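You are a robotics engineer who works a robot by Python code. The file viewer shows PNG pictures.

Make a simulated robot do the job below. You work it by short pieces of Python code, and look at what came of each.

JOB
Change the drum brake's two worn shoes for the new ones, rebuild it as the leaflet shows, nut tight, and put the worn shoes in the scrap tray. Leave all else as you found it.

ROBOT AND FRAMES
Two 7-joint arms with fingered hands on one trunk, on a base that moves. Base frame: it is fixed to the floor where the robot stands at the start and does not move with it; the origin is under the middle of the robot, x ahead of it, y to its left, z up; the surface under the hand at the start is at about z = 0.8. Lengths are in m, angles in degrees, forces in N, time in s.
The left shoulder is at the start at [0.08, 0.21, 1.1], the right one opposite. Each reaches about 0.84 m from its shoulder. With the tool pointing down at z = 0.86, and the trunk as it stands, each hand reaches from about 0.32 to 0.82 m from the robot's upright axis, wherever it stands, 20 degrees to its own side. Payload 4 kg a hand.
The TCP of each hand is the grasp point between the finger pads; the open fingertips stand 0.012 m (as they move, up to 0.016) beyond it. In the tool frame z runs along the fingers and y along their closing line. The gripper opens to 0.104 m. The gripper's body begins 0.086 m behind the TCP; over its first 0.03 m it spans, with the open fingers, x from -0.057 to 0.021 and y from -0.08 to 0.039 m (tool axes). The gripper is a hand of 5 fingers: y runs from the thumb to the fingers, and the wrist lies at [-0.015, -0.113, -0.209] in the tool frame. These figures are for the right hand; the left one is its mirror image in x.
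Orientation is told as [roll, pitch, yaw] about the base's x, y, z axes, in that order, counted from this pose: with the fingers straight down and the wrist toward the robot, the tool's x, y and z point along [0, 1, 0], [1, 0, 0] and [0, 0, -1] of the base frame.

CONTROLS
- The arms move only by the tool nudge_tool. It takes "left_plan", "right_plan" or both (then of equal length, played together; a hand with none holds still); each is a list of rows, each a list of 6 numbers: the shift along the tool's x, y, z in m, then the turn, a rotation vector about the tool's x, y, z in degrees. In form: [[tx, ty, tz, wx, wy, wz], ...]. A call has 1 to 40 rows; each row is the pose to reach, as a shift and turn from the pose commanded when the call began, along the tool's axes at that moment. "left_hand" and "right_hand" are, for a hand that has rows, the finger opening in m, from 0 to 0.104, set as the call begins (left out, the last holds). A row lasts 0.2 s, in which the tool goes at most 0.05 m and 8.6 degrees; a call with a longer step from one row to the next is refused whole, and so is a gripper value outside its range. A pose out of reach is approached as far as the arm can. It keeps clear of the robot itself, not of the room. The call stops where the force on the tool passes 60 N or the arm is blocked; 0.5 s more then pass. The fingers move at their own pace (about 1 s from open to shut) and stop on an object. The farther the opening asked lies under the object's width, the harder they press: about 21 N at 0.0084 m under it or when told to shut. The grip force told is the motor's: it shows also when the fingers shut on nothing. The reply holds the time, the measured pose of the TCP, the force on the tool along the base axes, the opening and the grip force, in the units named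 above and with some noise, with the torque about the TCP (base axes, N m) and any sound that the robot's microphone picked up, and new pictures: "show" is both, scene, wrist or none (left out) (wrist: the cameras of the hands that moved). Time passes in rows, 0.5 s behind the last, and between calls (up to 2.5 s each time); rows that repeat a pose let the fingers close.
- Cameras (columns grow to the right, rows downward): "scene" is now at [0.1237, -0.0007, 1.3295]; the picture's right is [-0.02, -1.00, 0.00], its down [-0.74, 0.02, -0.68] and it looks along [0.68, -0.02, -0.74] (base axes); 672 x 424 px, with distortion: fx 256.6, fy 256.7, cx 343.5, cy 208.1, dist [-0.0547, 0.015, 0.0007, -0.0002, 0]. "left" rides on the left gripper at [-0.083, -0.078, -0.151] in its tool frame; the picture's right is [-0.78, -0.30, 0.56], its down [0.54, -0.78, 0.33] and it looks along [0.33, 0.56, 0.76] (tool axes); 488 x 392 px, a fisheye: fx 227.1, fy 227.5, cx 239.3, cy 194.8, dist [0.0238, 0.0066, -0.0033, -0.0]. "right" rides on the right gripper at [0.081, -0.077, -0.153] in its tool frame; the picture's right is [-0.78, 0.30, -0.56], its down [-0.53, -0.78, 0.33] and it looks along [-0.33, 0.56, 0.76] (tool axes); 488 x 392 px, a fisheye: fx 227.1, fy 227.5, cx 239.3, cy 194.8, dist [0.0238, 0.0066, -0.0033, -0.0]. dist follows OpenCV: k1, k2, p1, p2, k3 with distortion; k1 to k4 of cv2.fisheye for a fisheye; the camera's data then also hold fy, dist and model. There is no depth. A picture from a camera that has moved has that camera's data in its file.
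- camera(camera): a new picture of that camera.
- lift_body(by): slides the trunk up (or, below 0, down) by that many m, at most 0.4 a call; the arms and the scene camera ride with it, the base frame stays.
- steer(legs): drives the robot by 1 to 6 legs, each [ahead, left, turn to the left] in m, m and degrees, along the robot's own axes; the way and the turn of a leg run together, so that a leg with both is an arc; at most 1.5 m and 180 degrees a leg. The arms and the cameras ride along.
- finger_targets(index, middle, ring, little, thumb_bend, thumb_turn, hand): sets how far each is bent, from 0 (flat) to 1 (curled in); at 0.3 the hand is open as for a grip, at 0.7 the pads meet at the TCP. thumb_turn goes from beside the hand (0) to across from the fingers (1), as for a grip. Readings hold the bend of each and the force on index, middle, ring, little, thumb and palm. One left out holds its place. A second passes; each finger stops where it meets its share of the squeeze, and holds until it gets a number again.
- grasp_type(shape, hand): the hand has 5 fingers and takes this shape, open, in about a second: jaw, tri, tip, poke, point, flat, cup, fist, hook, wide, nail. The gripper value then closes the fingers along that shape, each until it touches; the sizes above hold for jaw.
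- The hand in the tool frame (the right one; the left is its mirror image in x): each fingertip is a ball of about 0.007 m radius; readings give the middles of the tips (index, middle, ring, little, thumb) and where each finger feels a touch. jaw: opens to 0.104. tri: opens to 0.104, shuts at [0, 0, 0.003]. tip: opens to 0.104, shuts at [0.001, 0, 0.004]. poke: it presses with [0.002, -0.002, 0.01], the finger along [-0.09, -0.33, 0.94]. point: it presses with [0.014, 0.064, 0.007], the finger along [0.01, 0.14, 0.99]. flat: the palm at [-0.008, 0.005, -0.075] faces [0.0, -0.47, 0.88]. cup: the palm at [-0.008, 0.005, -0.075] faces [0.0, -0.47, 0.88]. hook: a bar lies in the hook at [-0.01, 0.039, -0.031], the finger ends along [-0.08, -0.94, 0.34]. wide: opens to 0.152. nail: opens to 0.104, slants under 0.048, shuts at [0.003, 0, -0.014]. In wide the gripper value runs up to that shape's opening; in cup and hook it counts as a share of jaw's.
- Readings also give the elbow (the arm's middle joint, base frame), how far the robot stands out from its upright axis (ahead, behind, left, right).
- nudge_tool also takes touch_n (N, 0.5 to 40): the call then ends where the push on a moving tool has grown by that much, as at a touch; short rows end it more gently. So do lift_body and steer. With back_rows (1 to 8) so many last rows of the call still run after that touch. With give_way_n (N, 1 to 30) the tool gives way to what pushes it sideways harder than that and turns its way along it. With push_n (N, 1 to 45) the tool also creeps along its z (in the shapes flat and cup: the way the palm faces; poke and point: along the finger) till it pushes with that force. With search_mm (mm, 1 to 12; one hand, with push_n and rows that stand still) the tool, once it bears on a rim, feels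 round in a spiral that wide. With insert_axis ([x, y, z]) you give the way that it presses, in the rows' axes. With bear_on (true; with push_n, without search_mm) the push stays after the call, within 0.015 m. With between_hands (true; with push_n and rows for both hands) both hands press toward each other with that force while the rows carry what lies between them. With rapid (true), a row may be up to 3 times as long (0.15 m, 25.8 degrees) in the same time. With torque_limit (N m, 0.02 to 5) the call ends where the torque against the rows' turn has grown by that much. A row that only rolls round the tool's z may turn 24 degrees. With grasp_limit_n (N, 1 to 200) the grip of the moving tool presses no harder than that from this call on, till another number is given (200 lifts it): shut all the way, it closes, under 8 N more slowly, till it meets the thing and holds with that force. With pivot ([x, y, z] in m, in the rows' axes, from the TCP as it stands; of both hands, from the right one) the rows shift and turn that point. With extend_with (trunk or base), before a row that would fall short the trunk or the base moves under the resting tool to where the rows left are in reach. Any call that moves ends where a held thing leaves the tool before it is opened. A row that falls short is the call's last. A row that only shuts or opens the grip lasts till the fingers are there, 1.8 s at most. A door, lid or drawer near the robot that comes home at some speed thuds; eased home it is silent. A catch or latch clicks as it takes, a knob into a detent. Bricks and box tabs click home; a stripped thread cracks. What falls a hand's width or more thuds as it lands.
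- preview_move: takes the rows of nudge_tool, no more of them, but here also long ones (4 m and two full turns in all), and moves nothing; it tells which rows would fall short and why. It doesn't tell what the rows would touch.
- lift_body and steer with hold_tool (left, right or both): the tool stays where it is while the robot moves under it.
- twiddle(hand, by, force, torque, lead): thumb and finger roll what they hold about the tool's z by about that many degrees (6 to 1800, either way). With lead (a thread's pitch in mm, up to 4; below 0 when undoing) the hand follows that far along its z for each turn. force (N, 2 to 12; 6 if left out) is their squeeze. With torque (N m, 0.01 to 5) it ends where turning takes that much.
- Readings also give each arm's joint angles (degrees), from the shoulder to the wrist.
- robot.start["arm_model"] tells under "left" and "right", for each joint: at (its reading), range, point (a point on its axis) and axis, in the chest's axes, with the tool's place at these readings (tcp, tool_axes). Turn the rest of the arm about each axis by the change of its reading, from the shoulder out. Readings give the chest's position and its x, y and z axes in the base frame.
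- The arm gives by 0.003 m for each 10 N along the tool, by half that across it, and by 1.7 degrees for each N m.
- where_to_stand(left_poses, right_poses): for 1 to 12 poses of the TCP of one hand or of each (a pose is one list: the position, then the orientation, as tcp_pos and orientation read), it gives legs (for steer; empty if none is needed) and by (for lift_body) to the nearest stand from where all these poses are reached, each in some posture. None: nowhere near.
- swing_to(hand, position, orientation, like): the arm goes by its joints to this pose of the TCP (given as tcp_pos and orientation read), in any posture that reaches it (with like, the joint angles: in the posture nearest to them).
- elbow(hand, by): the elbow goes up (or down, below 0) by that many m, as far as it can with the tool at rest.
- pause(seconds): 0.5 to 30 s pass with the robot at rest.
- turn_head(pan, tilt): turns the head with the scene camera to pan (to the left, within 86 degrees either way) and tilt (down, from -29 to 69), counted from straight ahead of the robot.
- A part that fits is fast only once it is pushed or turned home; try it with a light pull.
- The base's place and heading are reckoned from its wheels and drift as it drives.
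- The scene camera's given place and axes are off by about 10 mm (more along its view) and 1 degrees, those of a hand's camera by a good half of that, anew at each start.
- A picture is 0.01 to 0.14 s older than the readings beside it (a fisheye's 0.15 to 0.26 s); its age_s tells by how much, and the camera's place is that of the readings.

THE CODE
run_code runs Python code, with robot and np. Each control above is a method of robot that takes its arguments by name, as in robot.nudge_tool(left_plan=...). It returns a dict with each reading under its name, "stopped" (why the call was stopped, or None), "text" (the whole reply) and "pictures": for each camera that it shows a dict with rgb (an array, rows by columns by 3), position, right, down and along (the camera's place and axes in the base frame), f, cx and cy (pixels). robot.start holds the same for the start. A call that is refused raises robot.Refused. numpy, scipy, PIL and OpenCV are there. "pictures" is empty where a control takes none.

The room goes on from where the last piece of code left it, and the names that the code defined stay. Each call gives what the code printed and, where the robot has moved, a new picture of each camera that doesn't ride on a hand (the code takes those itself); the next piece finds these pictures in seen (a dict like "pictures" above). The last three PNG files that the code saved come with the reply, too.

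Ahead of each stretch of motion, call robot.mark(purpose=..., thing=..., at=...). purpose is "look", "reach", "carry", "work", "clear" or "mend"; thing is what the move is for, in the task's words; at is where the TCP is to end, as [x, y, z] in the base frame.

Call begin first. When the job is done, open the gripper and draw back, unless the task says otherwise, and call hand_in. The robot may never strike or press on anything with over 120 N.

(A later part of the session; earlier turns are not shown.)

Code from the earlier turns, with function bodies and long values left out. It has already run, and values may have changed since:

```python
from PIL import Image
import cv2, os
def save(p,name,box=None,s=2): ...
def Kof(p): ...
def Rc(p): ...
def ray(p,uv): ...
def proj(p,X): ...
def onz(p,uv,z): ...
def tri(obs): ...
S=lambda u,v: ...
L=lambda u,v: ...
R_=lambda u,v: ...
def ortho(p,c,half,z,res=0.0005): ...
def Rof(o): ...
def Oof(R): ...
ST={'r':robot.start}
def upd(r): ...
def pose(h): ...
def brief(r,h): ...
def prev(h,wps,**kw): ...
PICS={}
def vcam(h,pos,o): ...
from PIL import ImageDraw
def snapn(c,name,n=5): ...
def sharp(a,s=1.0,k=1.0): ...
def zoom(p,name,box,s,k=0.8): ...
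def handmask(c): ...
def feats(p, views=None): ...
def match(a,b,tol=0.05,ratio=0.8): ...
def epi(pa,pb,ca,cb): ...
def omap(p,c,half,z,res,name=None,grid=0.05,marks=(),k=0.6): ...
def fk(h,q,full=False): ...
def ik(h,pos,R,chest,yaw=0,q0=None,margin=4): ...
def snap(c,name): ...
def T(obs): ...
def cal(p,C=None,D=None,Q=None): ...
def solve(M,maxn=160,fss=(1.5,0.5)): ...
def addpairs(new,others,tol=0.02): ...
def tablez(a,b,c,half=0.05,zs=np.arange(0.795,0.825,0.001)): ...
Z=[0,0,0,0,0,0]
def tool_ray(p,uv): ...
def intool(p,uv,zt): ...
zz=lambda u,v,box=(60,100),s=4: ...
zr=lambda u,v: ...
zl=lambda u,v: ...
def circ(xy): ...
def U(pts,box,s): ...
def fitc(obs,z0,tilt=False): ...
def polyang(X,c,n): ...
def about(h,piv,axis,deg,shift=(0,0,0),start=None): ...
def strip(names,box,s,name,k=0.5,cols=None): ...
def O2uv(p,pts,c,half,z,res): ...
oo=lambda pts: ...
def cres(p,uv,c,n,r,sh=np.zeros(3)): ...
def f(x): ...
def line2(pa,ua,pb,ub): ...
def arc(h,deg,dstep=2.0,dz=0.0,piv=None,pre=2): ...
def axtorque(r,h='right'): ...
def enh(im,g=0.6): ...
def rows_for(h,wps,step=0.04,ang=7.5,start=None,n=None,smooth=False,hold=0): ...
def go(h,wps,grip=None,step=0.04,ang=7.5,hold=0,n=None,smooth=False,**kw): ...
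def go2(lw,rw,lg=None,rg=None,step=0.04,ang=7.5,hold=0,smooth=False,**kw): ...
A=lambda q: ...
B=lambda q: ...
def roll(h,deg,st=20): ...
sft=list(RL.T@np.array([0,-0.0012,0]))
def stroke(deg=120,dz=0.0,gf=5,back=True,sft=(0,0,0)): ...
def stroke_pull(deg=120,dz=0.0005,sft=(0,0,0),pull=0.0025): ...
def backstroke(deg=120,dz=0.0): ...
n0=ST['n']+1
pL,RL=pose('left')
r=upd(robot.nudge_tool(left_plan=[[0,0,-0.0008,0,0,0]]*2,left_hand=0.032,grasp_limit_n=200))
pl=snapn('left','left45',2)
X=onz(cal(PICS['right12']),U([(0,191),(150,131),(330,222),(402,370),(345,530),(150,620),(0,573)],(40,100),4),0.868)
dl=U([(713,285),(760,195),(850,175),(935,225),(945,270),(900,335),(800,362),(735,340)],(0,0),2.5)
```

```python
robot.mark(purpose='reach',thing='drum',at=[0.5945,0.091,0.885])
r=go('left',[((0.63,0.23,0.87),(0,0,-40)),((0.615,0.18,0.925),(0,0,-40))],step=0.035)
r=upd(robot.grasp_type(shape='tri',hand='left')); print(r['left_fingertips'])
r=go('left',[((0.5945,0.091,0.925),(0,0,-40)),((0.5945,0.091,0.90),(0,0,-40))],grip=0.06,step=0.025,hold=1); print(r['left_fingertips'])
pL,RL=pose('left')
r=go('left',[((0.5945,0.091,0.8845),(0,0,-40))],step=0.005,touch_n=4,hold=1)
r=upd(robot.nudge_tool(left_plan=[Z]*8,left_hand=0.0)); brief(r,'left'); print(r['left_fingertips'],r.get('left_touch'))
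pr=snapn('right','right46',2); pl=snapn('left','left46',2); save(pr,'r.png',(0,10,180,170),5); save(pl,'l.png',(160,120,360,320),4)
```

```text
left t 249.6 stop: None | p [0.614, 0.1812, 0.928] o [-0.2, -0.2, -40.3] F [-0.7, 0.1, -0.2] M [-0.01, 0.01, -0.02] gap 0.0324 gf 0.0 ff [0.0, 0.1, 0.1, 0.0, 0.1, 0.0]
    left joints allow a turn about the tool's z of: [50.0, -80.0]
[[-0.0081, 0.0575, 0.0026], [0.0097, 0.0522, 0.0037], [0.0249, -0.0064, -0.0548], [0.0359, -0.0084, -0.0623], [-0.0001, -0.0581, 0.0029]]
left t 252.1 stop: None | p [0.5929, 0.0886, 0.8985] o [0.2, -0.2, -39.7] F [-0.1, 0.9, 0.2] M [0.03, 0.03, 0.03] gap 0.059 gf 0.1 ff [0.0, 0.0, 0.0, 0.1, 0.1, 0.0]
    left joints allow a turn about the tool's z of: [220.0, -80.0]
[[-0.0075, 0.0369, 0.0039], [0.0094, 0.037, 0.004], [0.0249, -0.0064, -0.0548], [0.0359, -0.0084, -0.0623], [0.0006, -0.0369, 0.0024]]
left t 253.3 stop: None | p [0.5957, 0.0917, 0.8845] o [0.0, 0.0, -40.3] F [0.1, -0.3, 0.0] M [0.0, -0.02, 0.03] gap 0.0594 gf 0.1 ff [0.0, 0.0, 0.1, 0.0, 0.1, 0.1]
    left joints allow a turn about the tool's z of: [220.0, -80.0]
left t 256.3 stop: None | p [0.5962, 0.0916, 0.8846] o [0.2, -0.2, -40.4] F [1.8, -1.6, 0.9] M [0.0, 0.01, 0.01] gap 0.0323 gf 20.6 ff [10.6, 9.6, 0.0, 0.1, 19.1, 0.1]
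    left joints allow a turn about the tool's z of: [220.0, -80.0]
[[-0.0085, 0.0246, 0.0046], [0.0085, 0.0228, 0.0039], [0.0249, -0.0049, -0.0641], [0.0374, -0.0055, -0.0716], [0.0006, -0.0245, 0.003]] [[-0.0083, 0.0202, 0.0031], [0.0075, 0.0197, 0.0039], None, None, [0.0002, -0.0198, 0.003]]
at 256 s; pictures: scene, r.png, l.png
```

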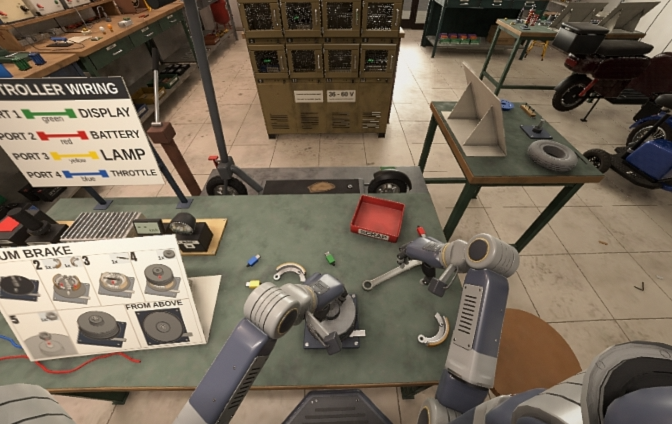

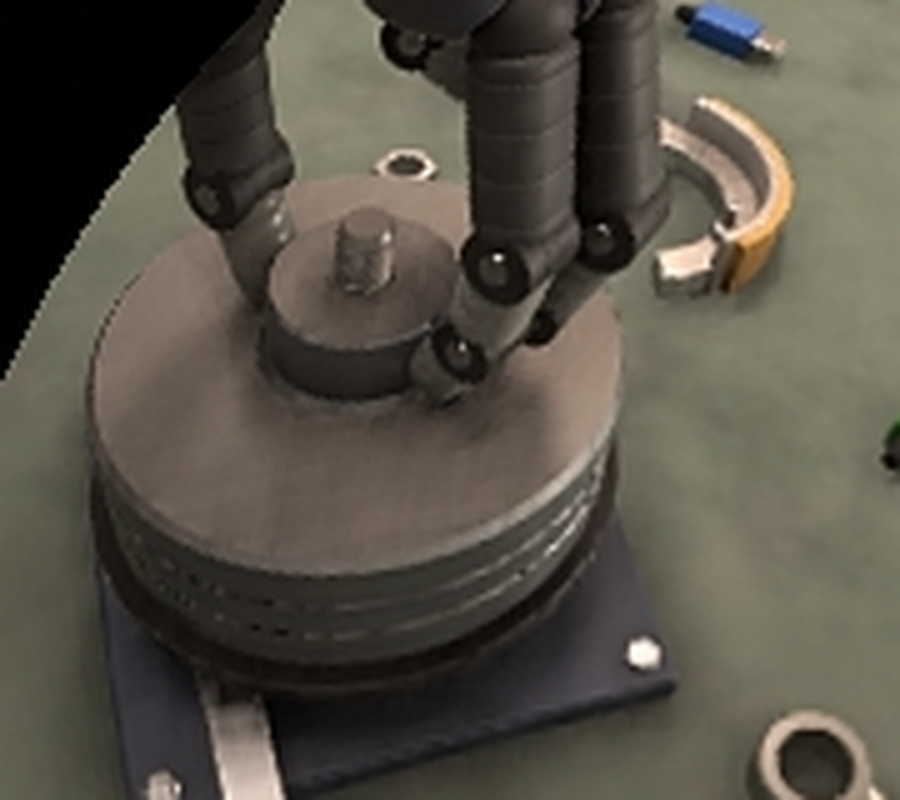

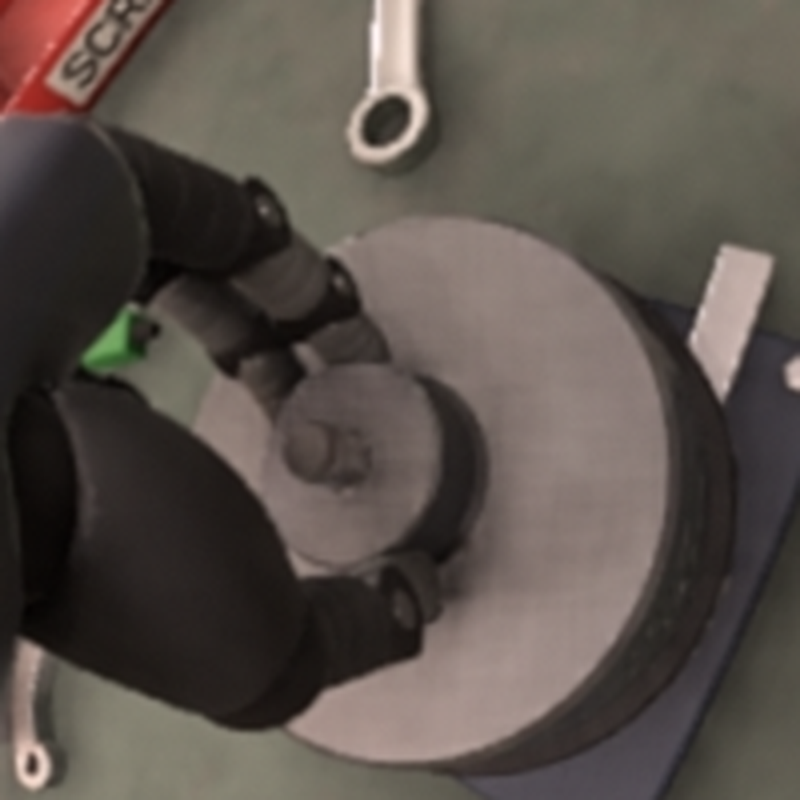

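```python
pL,RL=pose('left'); DRUM0=(pL.copy(),RL.copy())
robot.mark(purpose='carry',thing='drum',at=[0.54,0.29,0.85])
r=go('left',[(pL+[0.0004,-0.0004,0.01],RL),(pL+[0.0004,-0.0004,0.04],RL)],step=0.005,touch_n=18,hold=1); print(r.get('left_touch'))
pr=snapn('right','right47',2); save(pr,'r.png',(0,0,200,190),5)
```

```text
left t 258.5 stop: None | p [0.5968, 0.0908, 0.9241] o [0.0, 0.0, -40.4] F [-0.3, -0.2, -5.3] M [0.0, 0.01, -0.01] gap 0.0302 gf 21.0 ff [11.0, 9.4, 0.1, 0.1, 19.9, 0.0]
    left joints allow a turn about the tool's z of: [220.0, -70.0]
[[-0.0097, 0.0203, 0.0039], [0.0077, 0.0191, 0.0033], None, None, [-0.0008, -0.0211, 0.0032]]
at 259 s; pictures: scene, r.png
```

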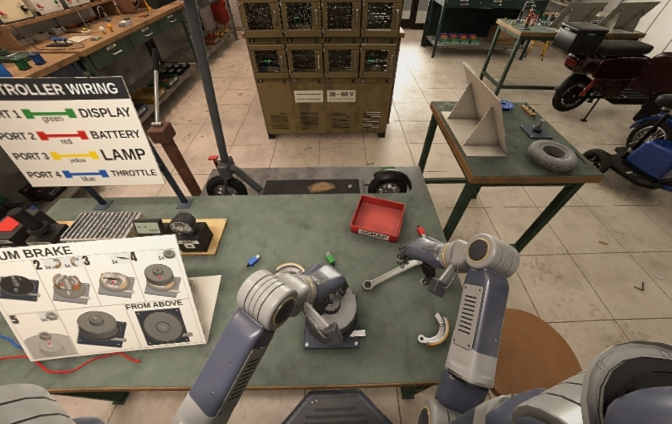

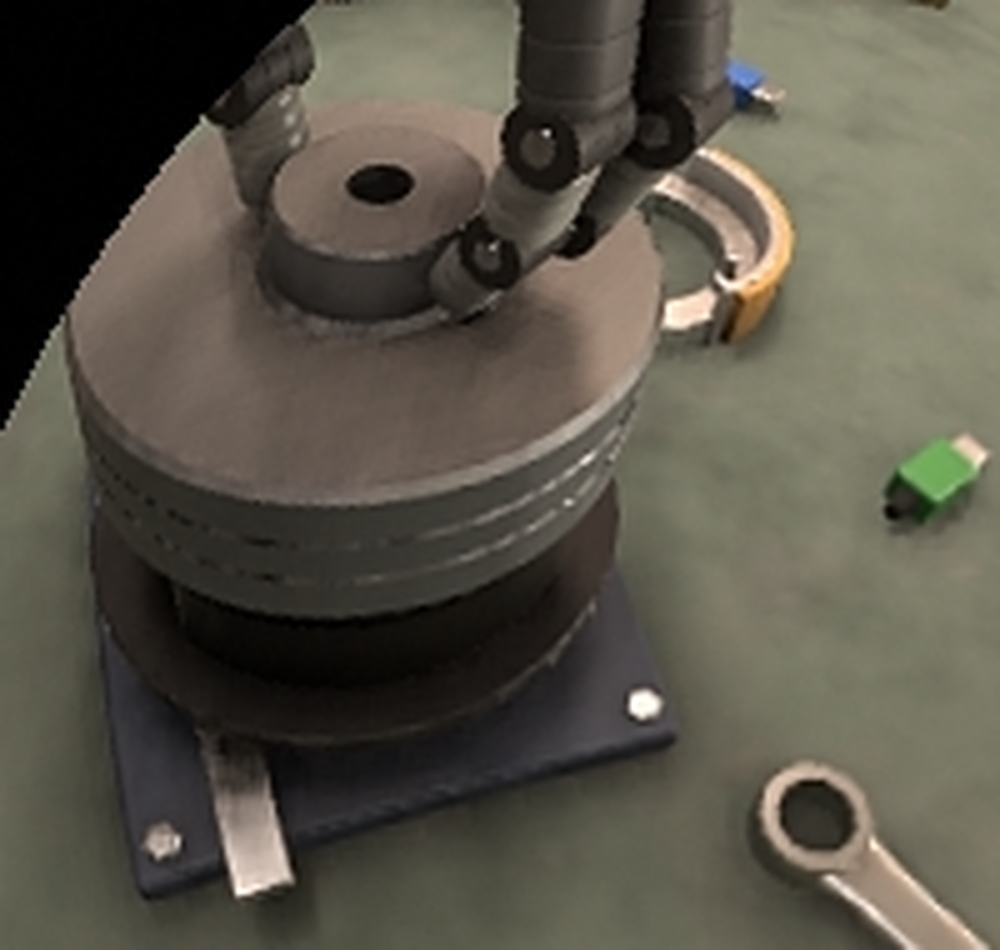

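```python
pL,RL=pose('left')
r=go('left',[(pL+[0,0,0.045],RL),((0.585,0.14,0.973),(0,0,-42)),((0.548,0.27,0.94),(0,0,-45)),((0.545,0.29,0.868),(0,0,-45))],step=0.022,smooth=True)
r=go('left',[((0.545,0.29,0.84),(0,0,-45))],step=0.004,touch_n=7); print(r.get('left_touch'))
DRUM1=pose('left')
pr=snapn('right','right48',3); ps=snapn('scene','scene48',3); save(pr,'r.png',(20,40,180,190),7)
```

```text
left t 263.0 stop: None | p [0.5447, 0.2911, 0.8676] o [-0.1, 0.2, -44.7] F [0.3, -0.3, -5.5] M [0.0, -0.02, -0.01] gap 0.0305 gf 20.6 ff [11.5, 10.5, 0.0, 0.0, 20.1, 0.0]
    left joints allow a turn about the tool's z of: [40.0, -50.0]
left t 265.0 stop: stopped in row 7 (left hand): the force on the tool changed by as much as was asked; the commanded pose now lies on the row's line, as far along as the tool got | p [0.5454, 0.2871, 0.8475] o [-0.1, 0.1, -45.3] F [0.9, 0.3, -3.3] M [-0.02, 0.0, -0.01] gap 0.0312 gf 20.7 ff [12.0, 10.4, 0.0, 0.1, 20.2, 0.1]
    left joints allow a turn about the tool's z of: [50.0, -50.0] / stopped in row 7 (left hand): the force on the tool changed by as much as was asked; the commanded pose now lies on the row's line, as far along as the tool got
[[-0.0085, 0.02, 0.0037], [0.0073, 0.0179, 0.0039], None, None, [-0.0017, -0.0209, 0.0035]]
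at 265 s; pictures: scene, r.png
```

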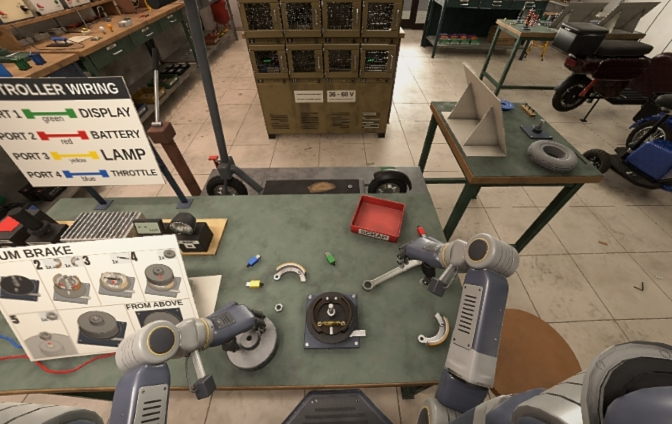

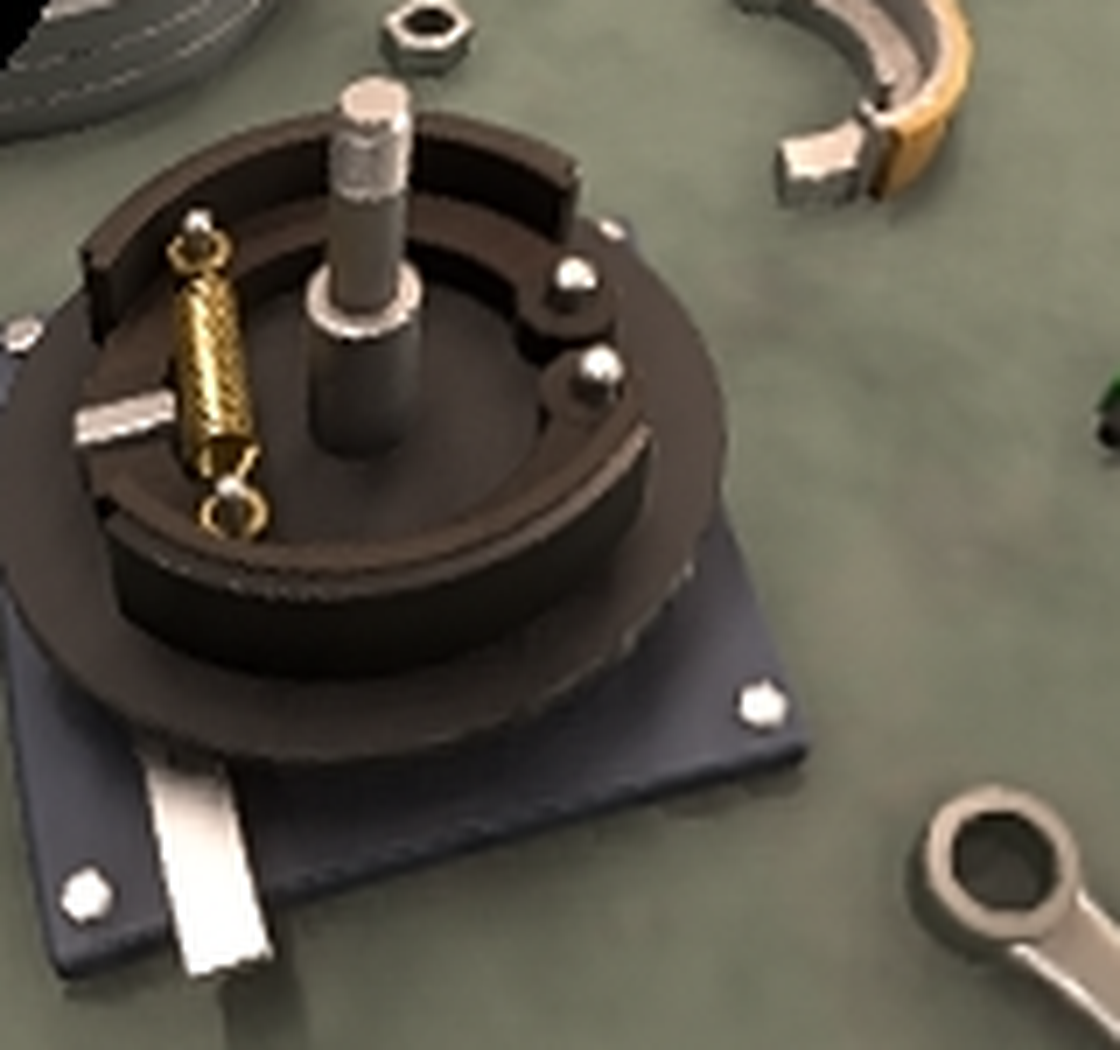

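```python
robot.mark(purpose='clear',thing='drum',at=[0.545,0.287,0.9])
r=upd(robot.nudge_tool(left_plan=[[0,0,0.001,0,0,0]]*4+[[0,0,-0.015,0,0,0],[0,0,-0.04,0,0,0]],left_hand=0.062)); brief(r,'left')
robot.mark(purpose='reach',thing='spring',at=[0.57,0.10,0.86])
r=go2([((0.56,0.24,0.925),(0,0,-35)),((0.60,0.175,0.925),(0,0,-20))],[((0.66,-0.05,0.90),(0,0,25)),((0.655,-0.005,0.885),(0,0,15))],step=0.03,hold=1)
pr=snapn('right','right49',6); pl=snapn('left','left49',6); ps=snapn('scene','scene49',3)
zoom(pr,'r.png',(20,90,200,270),6); zoom(pl,'l.png',(290,150,450,310),7)
```

```text
left t 266.7 stop: None | p [0.5422, 0.2893, 0.8887] o [0.2, -0.3, -45.1] F [-0.4, 0.0, -0.1] M [-0.02, -0.04, -0.04] gap 0.0627 gf 0.1 ff [0.1, 0.1, 0.1, 0.1, 0.0, 0.0]
    left joints allow a turn about the tool's z of: [40.0, -60.0]
left t 269.0 stop: None | p [0.6011, 0.1755, 0.9211] o [-0.1, 0.1, -20.1] F [0.0, -0.2, -0.5] M [0.0, 0.02, -0.01] gap 0.0627 gf 0.1 ff [0.0, 0.0, 0.0, 0.0, 0.0, 0.0]
    left joints allow a turn about the tool's z of: [80.0, -60.0] / right joints allow a turn about the tool's z of: [210.0, -90.0]
right t 269.0 stop: None | p [0.6526, -0.0063, 0.886] o [-0.2, 0.3, 15.1] F [-0.1, 0.4, 0.1] M [0.01, -0.01, -0.03] gap 0.0499 gf 0.1 ff [0.1, 0.1, 0.0, 0.0, 0.1, 0.1]
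    left joints allow a turn about the tool's z of: [80.0, -60.0] / right joints allow a turn about the tool's z of: [210.0, -90.0]
at 269 s; pictures: scene, r.png, l.png
```

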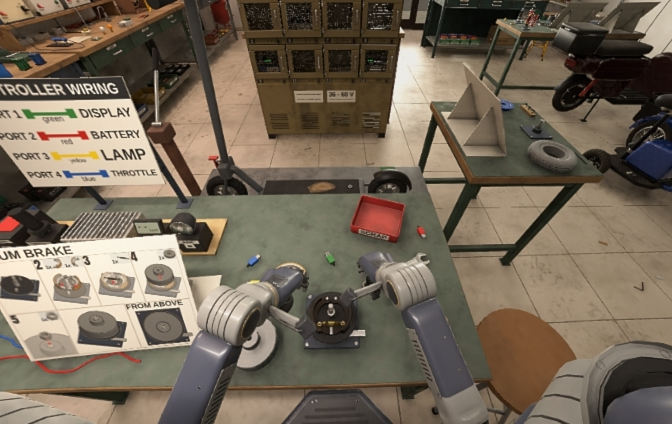

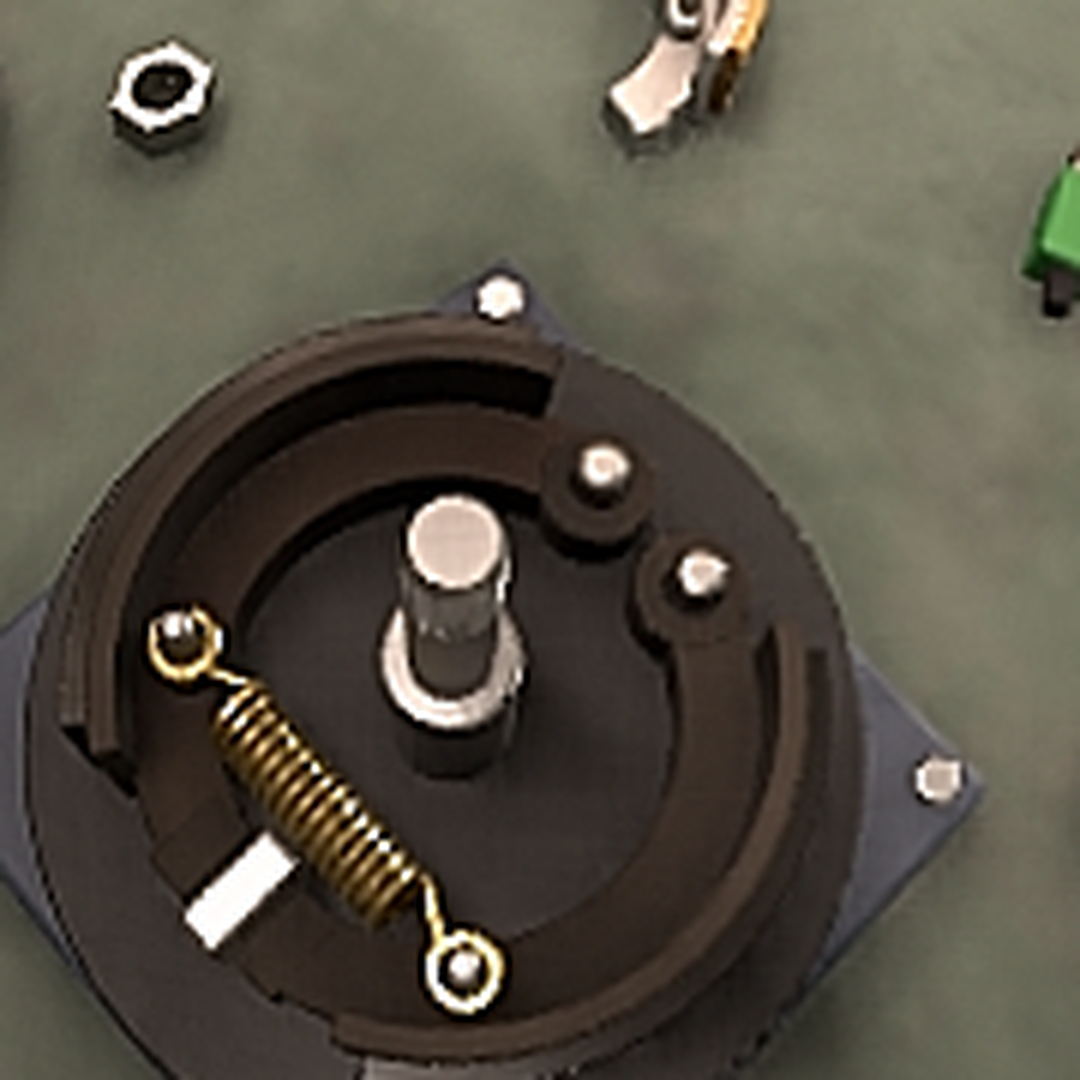

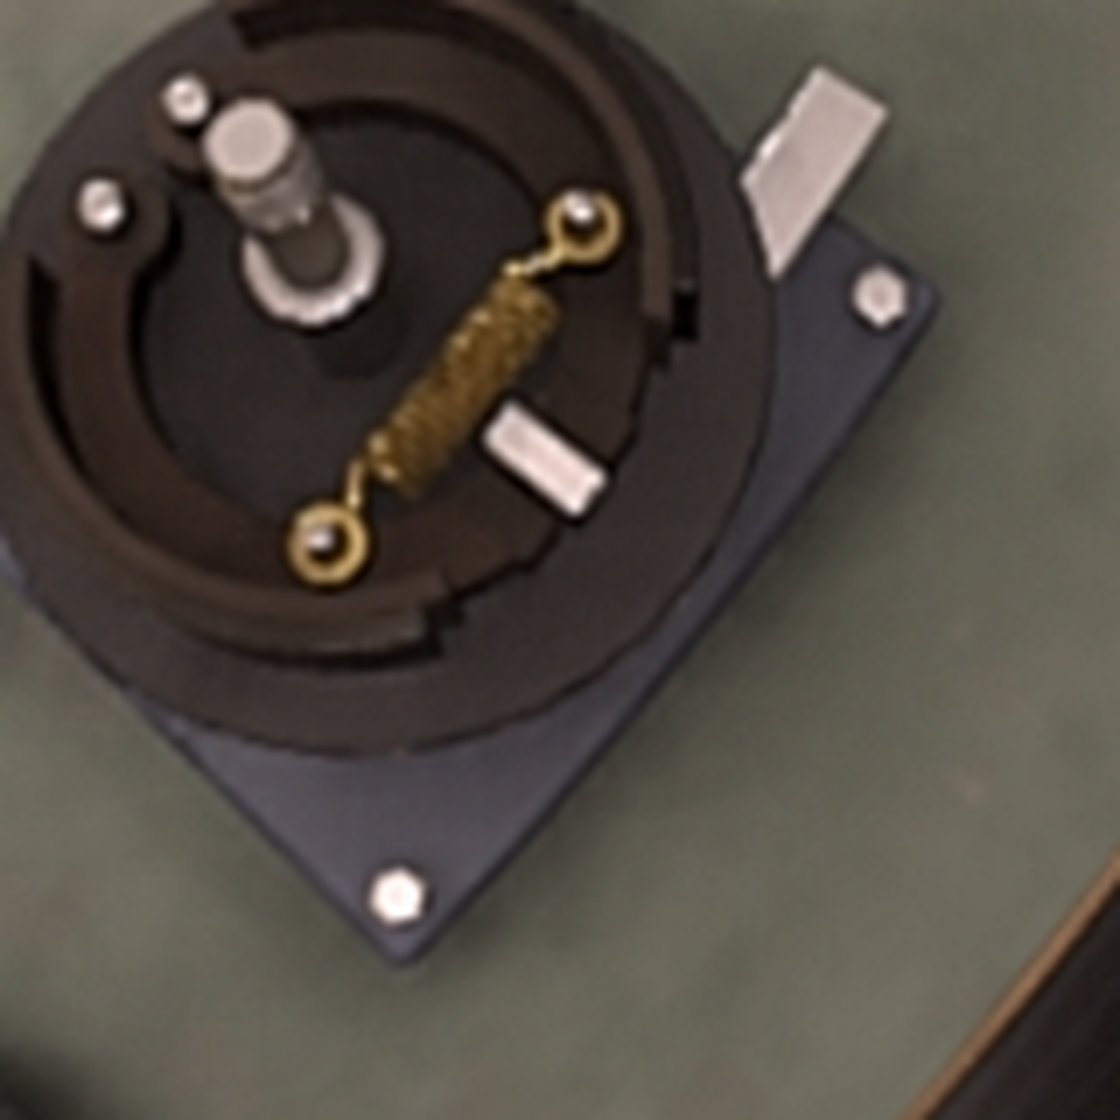

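```python
A=lambda q:(PICS['right49'],U([q],(20,90),6)[0]); B=lambda q:(PICS['left49'],U([q],(290,150),7)[0]); C=lambda q:(PICS['right48'],U([q],(20,40),7)[0])
FEAT=dict(axle=[A((456,541)),B((250,139)),C((375,98))],collar=[A((453,660)),B((314,259)),C((364,298))],
 pinL=[A((604,467)),B((101,205)),C((576,277))],pinR=[A((703,574)),B((186,98)),C((601,366))],
 postL=[A((180,627)),B((320,540)),C((197,220))],postR=[A((464,967)),B((580,210)),C((231,487))],
 eyeL=[A((185,645)),B((329,543)),C((199,249))],eyeR=[A((464,970)),B((584,228)),C((234,515))],
 camNL=[A((185,915)),B((576,519))],camNR=[A((212,950)),B((607,481)),C((80,445))],camFL=[A((270,832)),B((482,438))],
 coilL=[A((240,708)),B((395,466)),C((206,287))],coilR=[A((392,897)),B((533,300)),C((222,458))],
 scrFR=[A((938,778)),C((763,704))],scrNR=[B((880,296)),C((86,895))],
 wallLn=[A((118,750)),B((441,575))],wallRn=[A((335,1018)),B((643,318)),C((100,485))],wallRf=[A((775,622)),C((640,425))],wallLf=[A((553,372)),C((562,187))],
 nut=[A((163,87)),C((428,20))])
G3={}
for k,o in FEAT.items():
    X,e=T(o); G3[k]=X; print(k,X,e)
omap(PICS['right49'],(0.594,0.091),0.07,0.85,0.00013,'o.png',grid=0.01)
```

```text
axle [0.5927 0.0922 0.9015] [array([ 0.6, -0.5]), array([-0.2, -0.1]), array([-0.6,  0.2])]
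collar [0.5931 0.0923 0.8616] [array([ 0.5, -0.6]), array([0.1, 0. ]), array([-0.4,  0.2])]
pinL [0.6329 0.1028 0.8486] [array([ 0.8, -0.3]), array([-0. ,  0.2]), array([-0.5,  0.1])]
pinR [0.6325 0.0806 0.8491] [array([ 0.5, -0.4]), array([0.2, 0.2]), array([-0.2,  0.1])]
postL [0.5683 0.1218 0.8573] [array([-0.2, -0.6]), array([-0.1, -0.4]), array([-0.4,  0.4])]
postR [0.5676 0.0637 0.8571] [array([ 0.5, -0.8]), array([0.2, 0. ]), array([-0.5,  0.2])]
eyeL [0.5683 0.1212 0.8516] [array([ 0.5, -0.7]), array([ 0.1, -0. ]), array([-0.5,  0.2])]
eyeR [0.5676 0.0637 0.8505] [array([ 0.5, -0.5]), array([-0.,  0.]), array([-0.5,  0.1])]
camNL [0.5445 0.0963 0.8436] [array([ 0. , -0.2]), array([0.1, 0. ])]
camNR [0.5446 0.0899 0.845 ] [array([ 0.5, -0.3]), array([-0.3, -0.1]), array([-0.6,  0.2])]
camFL [0.5613 0.0957 0.8469] [array([ 0.3, -0.9]), array([0.7, 0.1])]
coilL [0.568  0.1079 0.8552] [array([0.4, 0.1]), array([-0.9, -0.3]), array([-0.9,  0.3])]
coilR [0.5675 0.0767 0.8493] [array([1. , 0.1]), array([-0.1,  0.4]), array([-0.4, -0.2])]
scrFR [0.6543 0.0308 0.8089] [array([ 0.3, -0.4]), array([-0.3,  0.2])]
scrNR [0.5314 0.032  0.8091] [array([-0.1, -0. ]), array([-0.1,  0. ])]
wallLn [0.552  0.115  0.8559] [array([ 0.1, -0.3]), array([0.2, 0.1])]
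wallRn [0.5501 0.0709 0.8568] [array([-0.3,  0.1]), array([1.5, 0.6]), array([ 1.5, -0.7])]
wallRf [0.6366 0.0682 0.8467] [array([ 0.3, -0.3]), array([-0.3,  0.2])]
wallLf [0.6325 0.117  0.8574] [array([ 0.1, -0.1]), array([-0.1,  0.1])]
nut [0.629  0.2361 0.8083] [array([ 0.4, -0.4]), array([-0.3,  0.2])]
at 269 s; pictures: o.png
```

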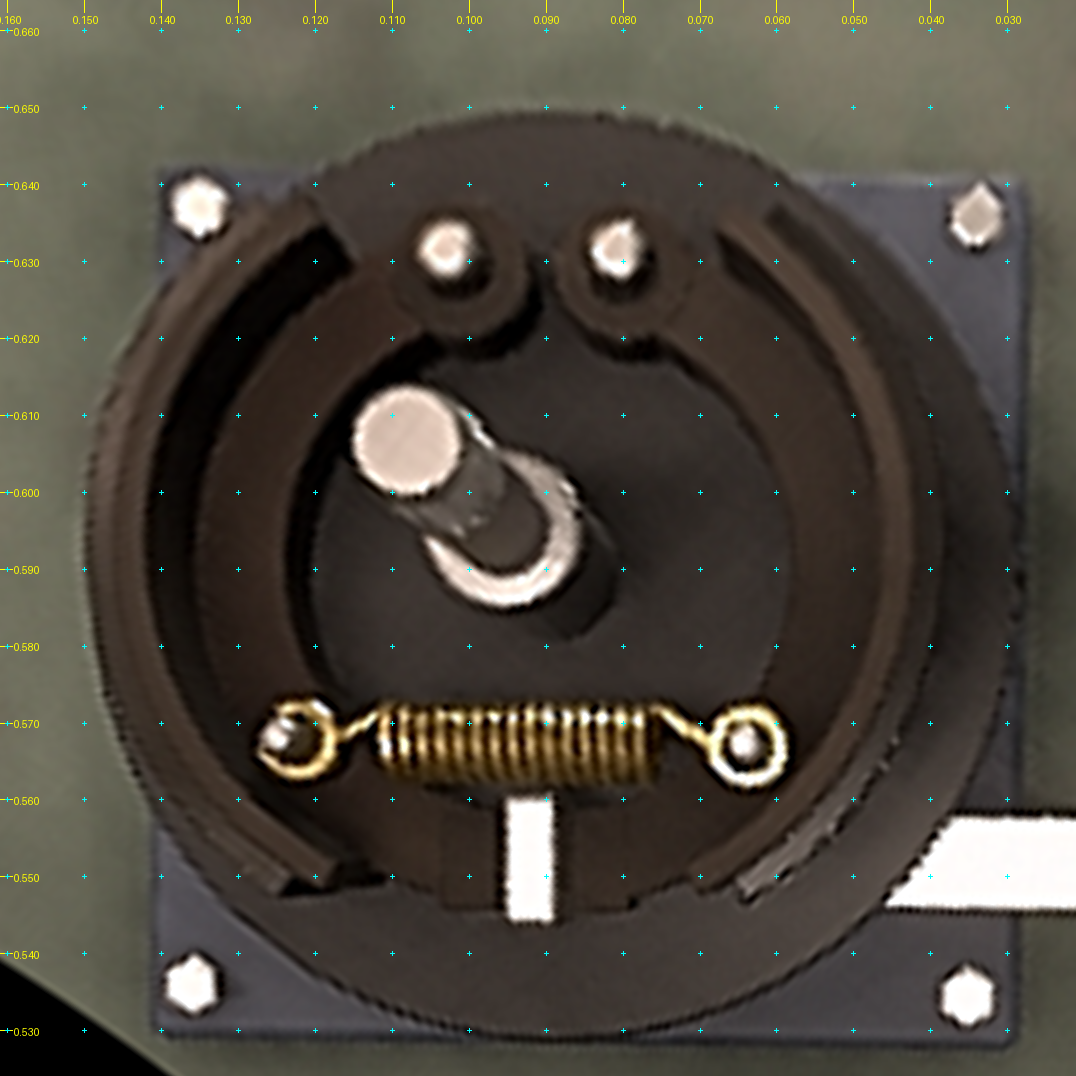

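```python
def inplane(p,uv,tp,xt):
    t,R=tp; q=cal(p); d=R.T@ray(q,uv); o=R.T@(q['position']-t); return o+d*(xt-o[0])/d[0]
p46=PICS['right46']; tp=PICS['left46']['tcp']; tp=(tp[0]-[0.0018,-0.0008,0.002],tp[1])
for n,q,x in [('PIP',(497,270),-0.017),('DIP',(462,355),-0.016),('IP',(205,198),-0.009),('tip',(440,372),-0.0085)]: print(n,inplane(p46,U([q],(0,10),5)[0],tp,x))
for k in (1,):
    pp=PICS['rs8']; tp=PICS['ls8']['tcp']; tp=(tp[0]-[0.0018,-0.0008,0.002],tp[1]); t,R=tp
    ys=np.arange(0.07,-0.09,-0.0002); zs=np.arange(-0.09,0.03,0.0002); Y,Zz=np.meshgrid(-ys,zs)
    uv=proj(cal(pp),t+np.c_[np.zeros(Y.size),Y.ravel(),Zz.ravel()]@R.T).reshape(*Y.shape,2).astype(np.float32)
    im=Image.fromarray(cv2.remap(pp['rgb'],uv[...,0],uv[...,1],cv2.INTER_CUBIC)); d=ImageDraw.Draw(im)
    for y in np.arange(-0.06,0.09,0.01): d.line([((y+0.07)/0.0002,0),((y+0.07)/0.0002,600)],fill=(0,255,255) if abs(y)>1e-6 else 'red')
    for z in np.arange(-0.08,0.03,0.01): d.line([(0,(z+0.09)/0.0002),(800,(z+0.09)/0.0002)],fill=(0,255,255) if abs(z)>1e-6 else 'red')
    im.save('l.png')
omap(PICS['right4'],(0.56,-0.165),0.07,0.81,0.0002,'o.png',grid=0.01)
omap(PICS['right5'],(0.735,0.215),0.07,0.81,0.0002,'r.png',grid=0.01)
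for nm,seq in dict(A=[((0.75,0.215,0.9),(0,0,0)),((0.75,0.215,0.825),(0,0,0)),((0.7,0.1,0.93),(0,0,-45)),((0.593,0.042,0.92),(0,0,-90)),((0.593,0.042,0.858),(0,0,-90))],
  Bout=[((0.6,-0.1,0.93),(0,0,100)),((0.535,-0.18,0.9),(0,0,170)),((0.535,-0.18,0.9),(0,0,228)),((0.535,-0.18,0.825),(0,0,228))],
  Bout2=[((0.6,-0.1,0.93),(0,0,100)),((0.525,-0.16,0.9),(0,0,170)),((0.525,-0.16,0.9),(0,0,200)),((0.525,-0.16,0.825),(0,0,200))],
  Bin=[((0.535,-0.18,0.9),(0,0,48)),((0.535,-0.18,0.825),(0,0,48)),((0.6,0,0.93),(0,0,-20)),((0.593,0.142,0.92),(0,0,-90)),((0.593,0.142,0.858),(0,0,-90))]).items():
    print(nm); prev('right',seq,step=0.08,ang=20)
```

```text
PIP [-0.017   0.0362 -0.0342]
DIP [-0.016   0.0313 -0.0099]
IP [-0.009  -0.0362 -0.0182]
tip [-0.0085  0.0234  0.0051]
A
right hand would fall short: row 4, 5, 6, 10 (row 4: the arm would meet the other arm; short by 0.029 m and 1.0 degrees; the last pose is in reach with the trunk moved by -0.05 m; with extend_with the robot looks for a place from which the rows are in reach)
right fingertips at the last pose, as now bent (base frame): [[0.601, 0.011, 0.853], [0.584, 0.011, 0.853], [0.568, 0.01, 0.857], [0.553, 0.009, 0.869], [0.595, 0.076, 0.854]]
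Bout
right hand would fall short: row 10, 11, 12 (row 10: joint 6, 7 at its end (1 is at the shoulder); short by 0.002 m and 52.0 degrees; another posture of the arm reaches the last pose; with extend_with the robot looks for a place from which the rows are in reach)
right fingertips at the last pose, as now bent (base frame): [[0.519, -0.206, 0.819], [0.507, -0.195, 0.819], [0.494, -0.185, 0.823], [0.482, -0.176, 0.835], [0.559, -0.154, 0.82]]
Bout2
right hand would fall short: row 10, 11 (row 10: joint 1, 3 at its end (1 is at the shoulder); short by 0.002 m and 163.0 degrees; another posture of the arm reaches the last pose; with extend_with the robot looks for a place from which the rows are in reach)
right fingertips at the last pose, as now bent (base frame): [[0.498, -0.175, 0.819], [0.493, -0.159, 0.819], [0.486, -0.144, 0.823], [0.48, -0.131, 0.835], [0.558, -0.147, 0.82]]
Bin
right hand would fall short: row 10, 11, 12 (row 10: the arm would meet the other arm; short by 0.029 m and 14.0 degrees; the last pose is in reach with the trunk moved by -0.2 m; with extend_with the robot looks for a place from which the rows are in reach)
right fingertips at the last pose, as now bent (base frame): [[0.601, 0.111, 0.853], [0.584, 0.111, 0.853], [0.568, 0.11, 0.857], [0.553, 0.109, 0.869], [0.595, 0.176, 0.854]]
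at 269 s; pictures: scene, l.png, o.png, r.png
```

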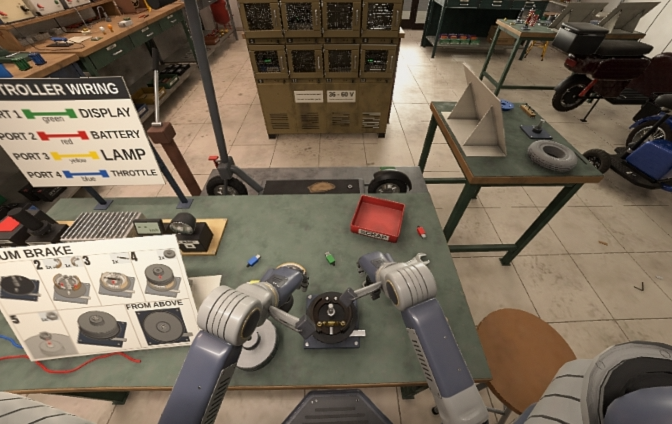

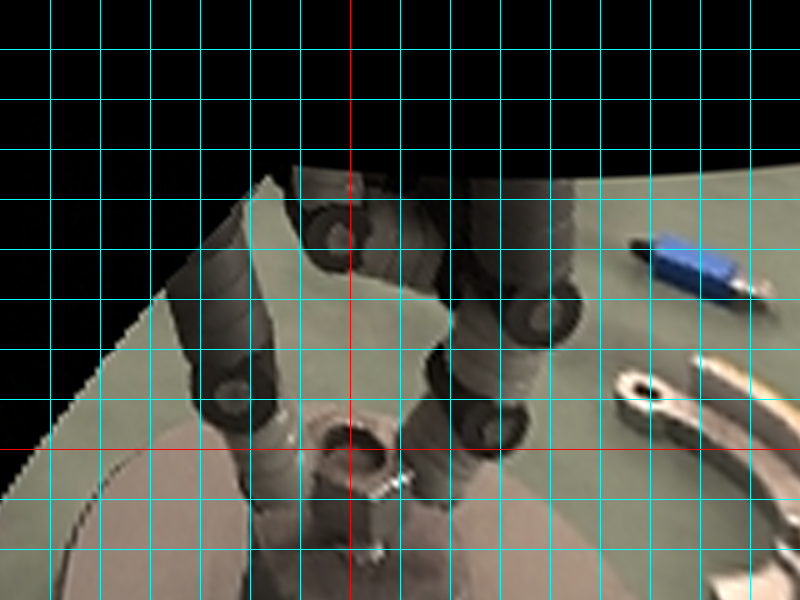

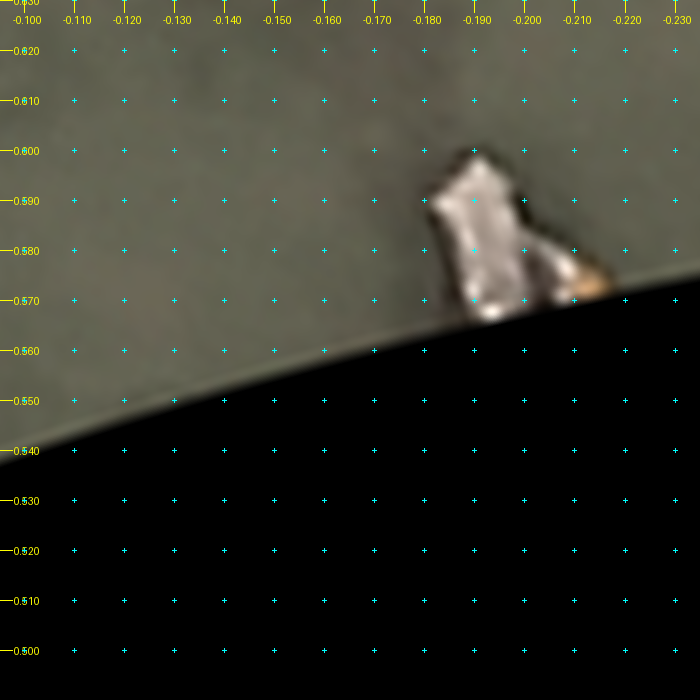

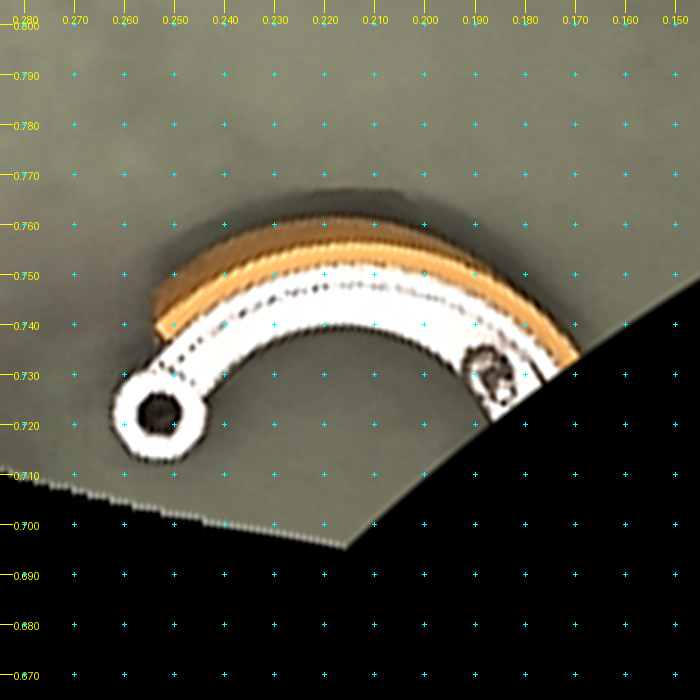

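```python
OFFL=np.array([0.0018,-0.0008,0.002])
SPG=np.array([0.5679,0.0925+0.0132,0.8513])+OFFL; Rs=Rof((-25,0,0)); BALL=np.array([0,0,0.0035])
SPT=SPG-Rs@BALL; print(SPT)
r=upd(robot.grasp_type(shape='tip',hand='left'))
pR,RR=pose('right')
r=go2([(SPT+[0,0.03,0.06],(-20,0,-5)),(SPT+[0,0.006,0.022],Rs)],[((0.648,-0.035,0.875),(0,0,22))],lg=0.017,step=0.015,ang=5,hold=2)
print(r['left_fingertips'],r['left_elbow'])
pr=snapn('right','right50',3); pl=snapn('left','left50',3)
zoom(pr,'r.png',(20,50,200,230),6); zoom(pl,'l.png',(200,150,360,310),7)
```

```text
[0.5697 0.1064 0.8565]
left t 272.4 stop: None | p [0.5724, 0.1122, 0.8817] o [-24.8, 0.1, -0.1] F [0.1, 0.1, -0.1] M [-0.02, 0.0, -0.01] gap 0.0145 gf 0.0 ff [0.0, 0.0, 0.0, 0.0, 0.0, 0.0]
    left joints allow a turn about the tool's z of: [130.0, -70.0] / right joints allow a turn about the tool's z of: [100.0, -80.0]
right t 272.4 stop: None | p [0.6496, -0.0356, 0.8751] o [0.0, -0.2, 22.0] F [-0.6, -0.4, -0.4] M [-0.01, -0.02, -0.02] gap 0.0499 gf 0.0 ff [0.0, 0.0, 0.1, 0.0, 0.1, 0.1]
    left joints allow a turn about the tool's z of: [130.0, -70.0] / right joints allow a turn about the tool's z of: [100.0, -80.0]
[[-0.0007, 0.0153, 0.0038], [0.0094, -0.004, -0.0465], [0.0249, -0.0075, -0.0563], [0.036, -0.0082, -0.0619], [-0.0006, -0.0162, 0.0036]] [0.1939, 0.3402, 1.0052]
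at 272 s; pictures: scene, r.png, l.png
```

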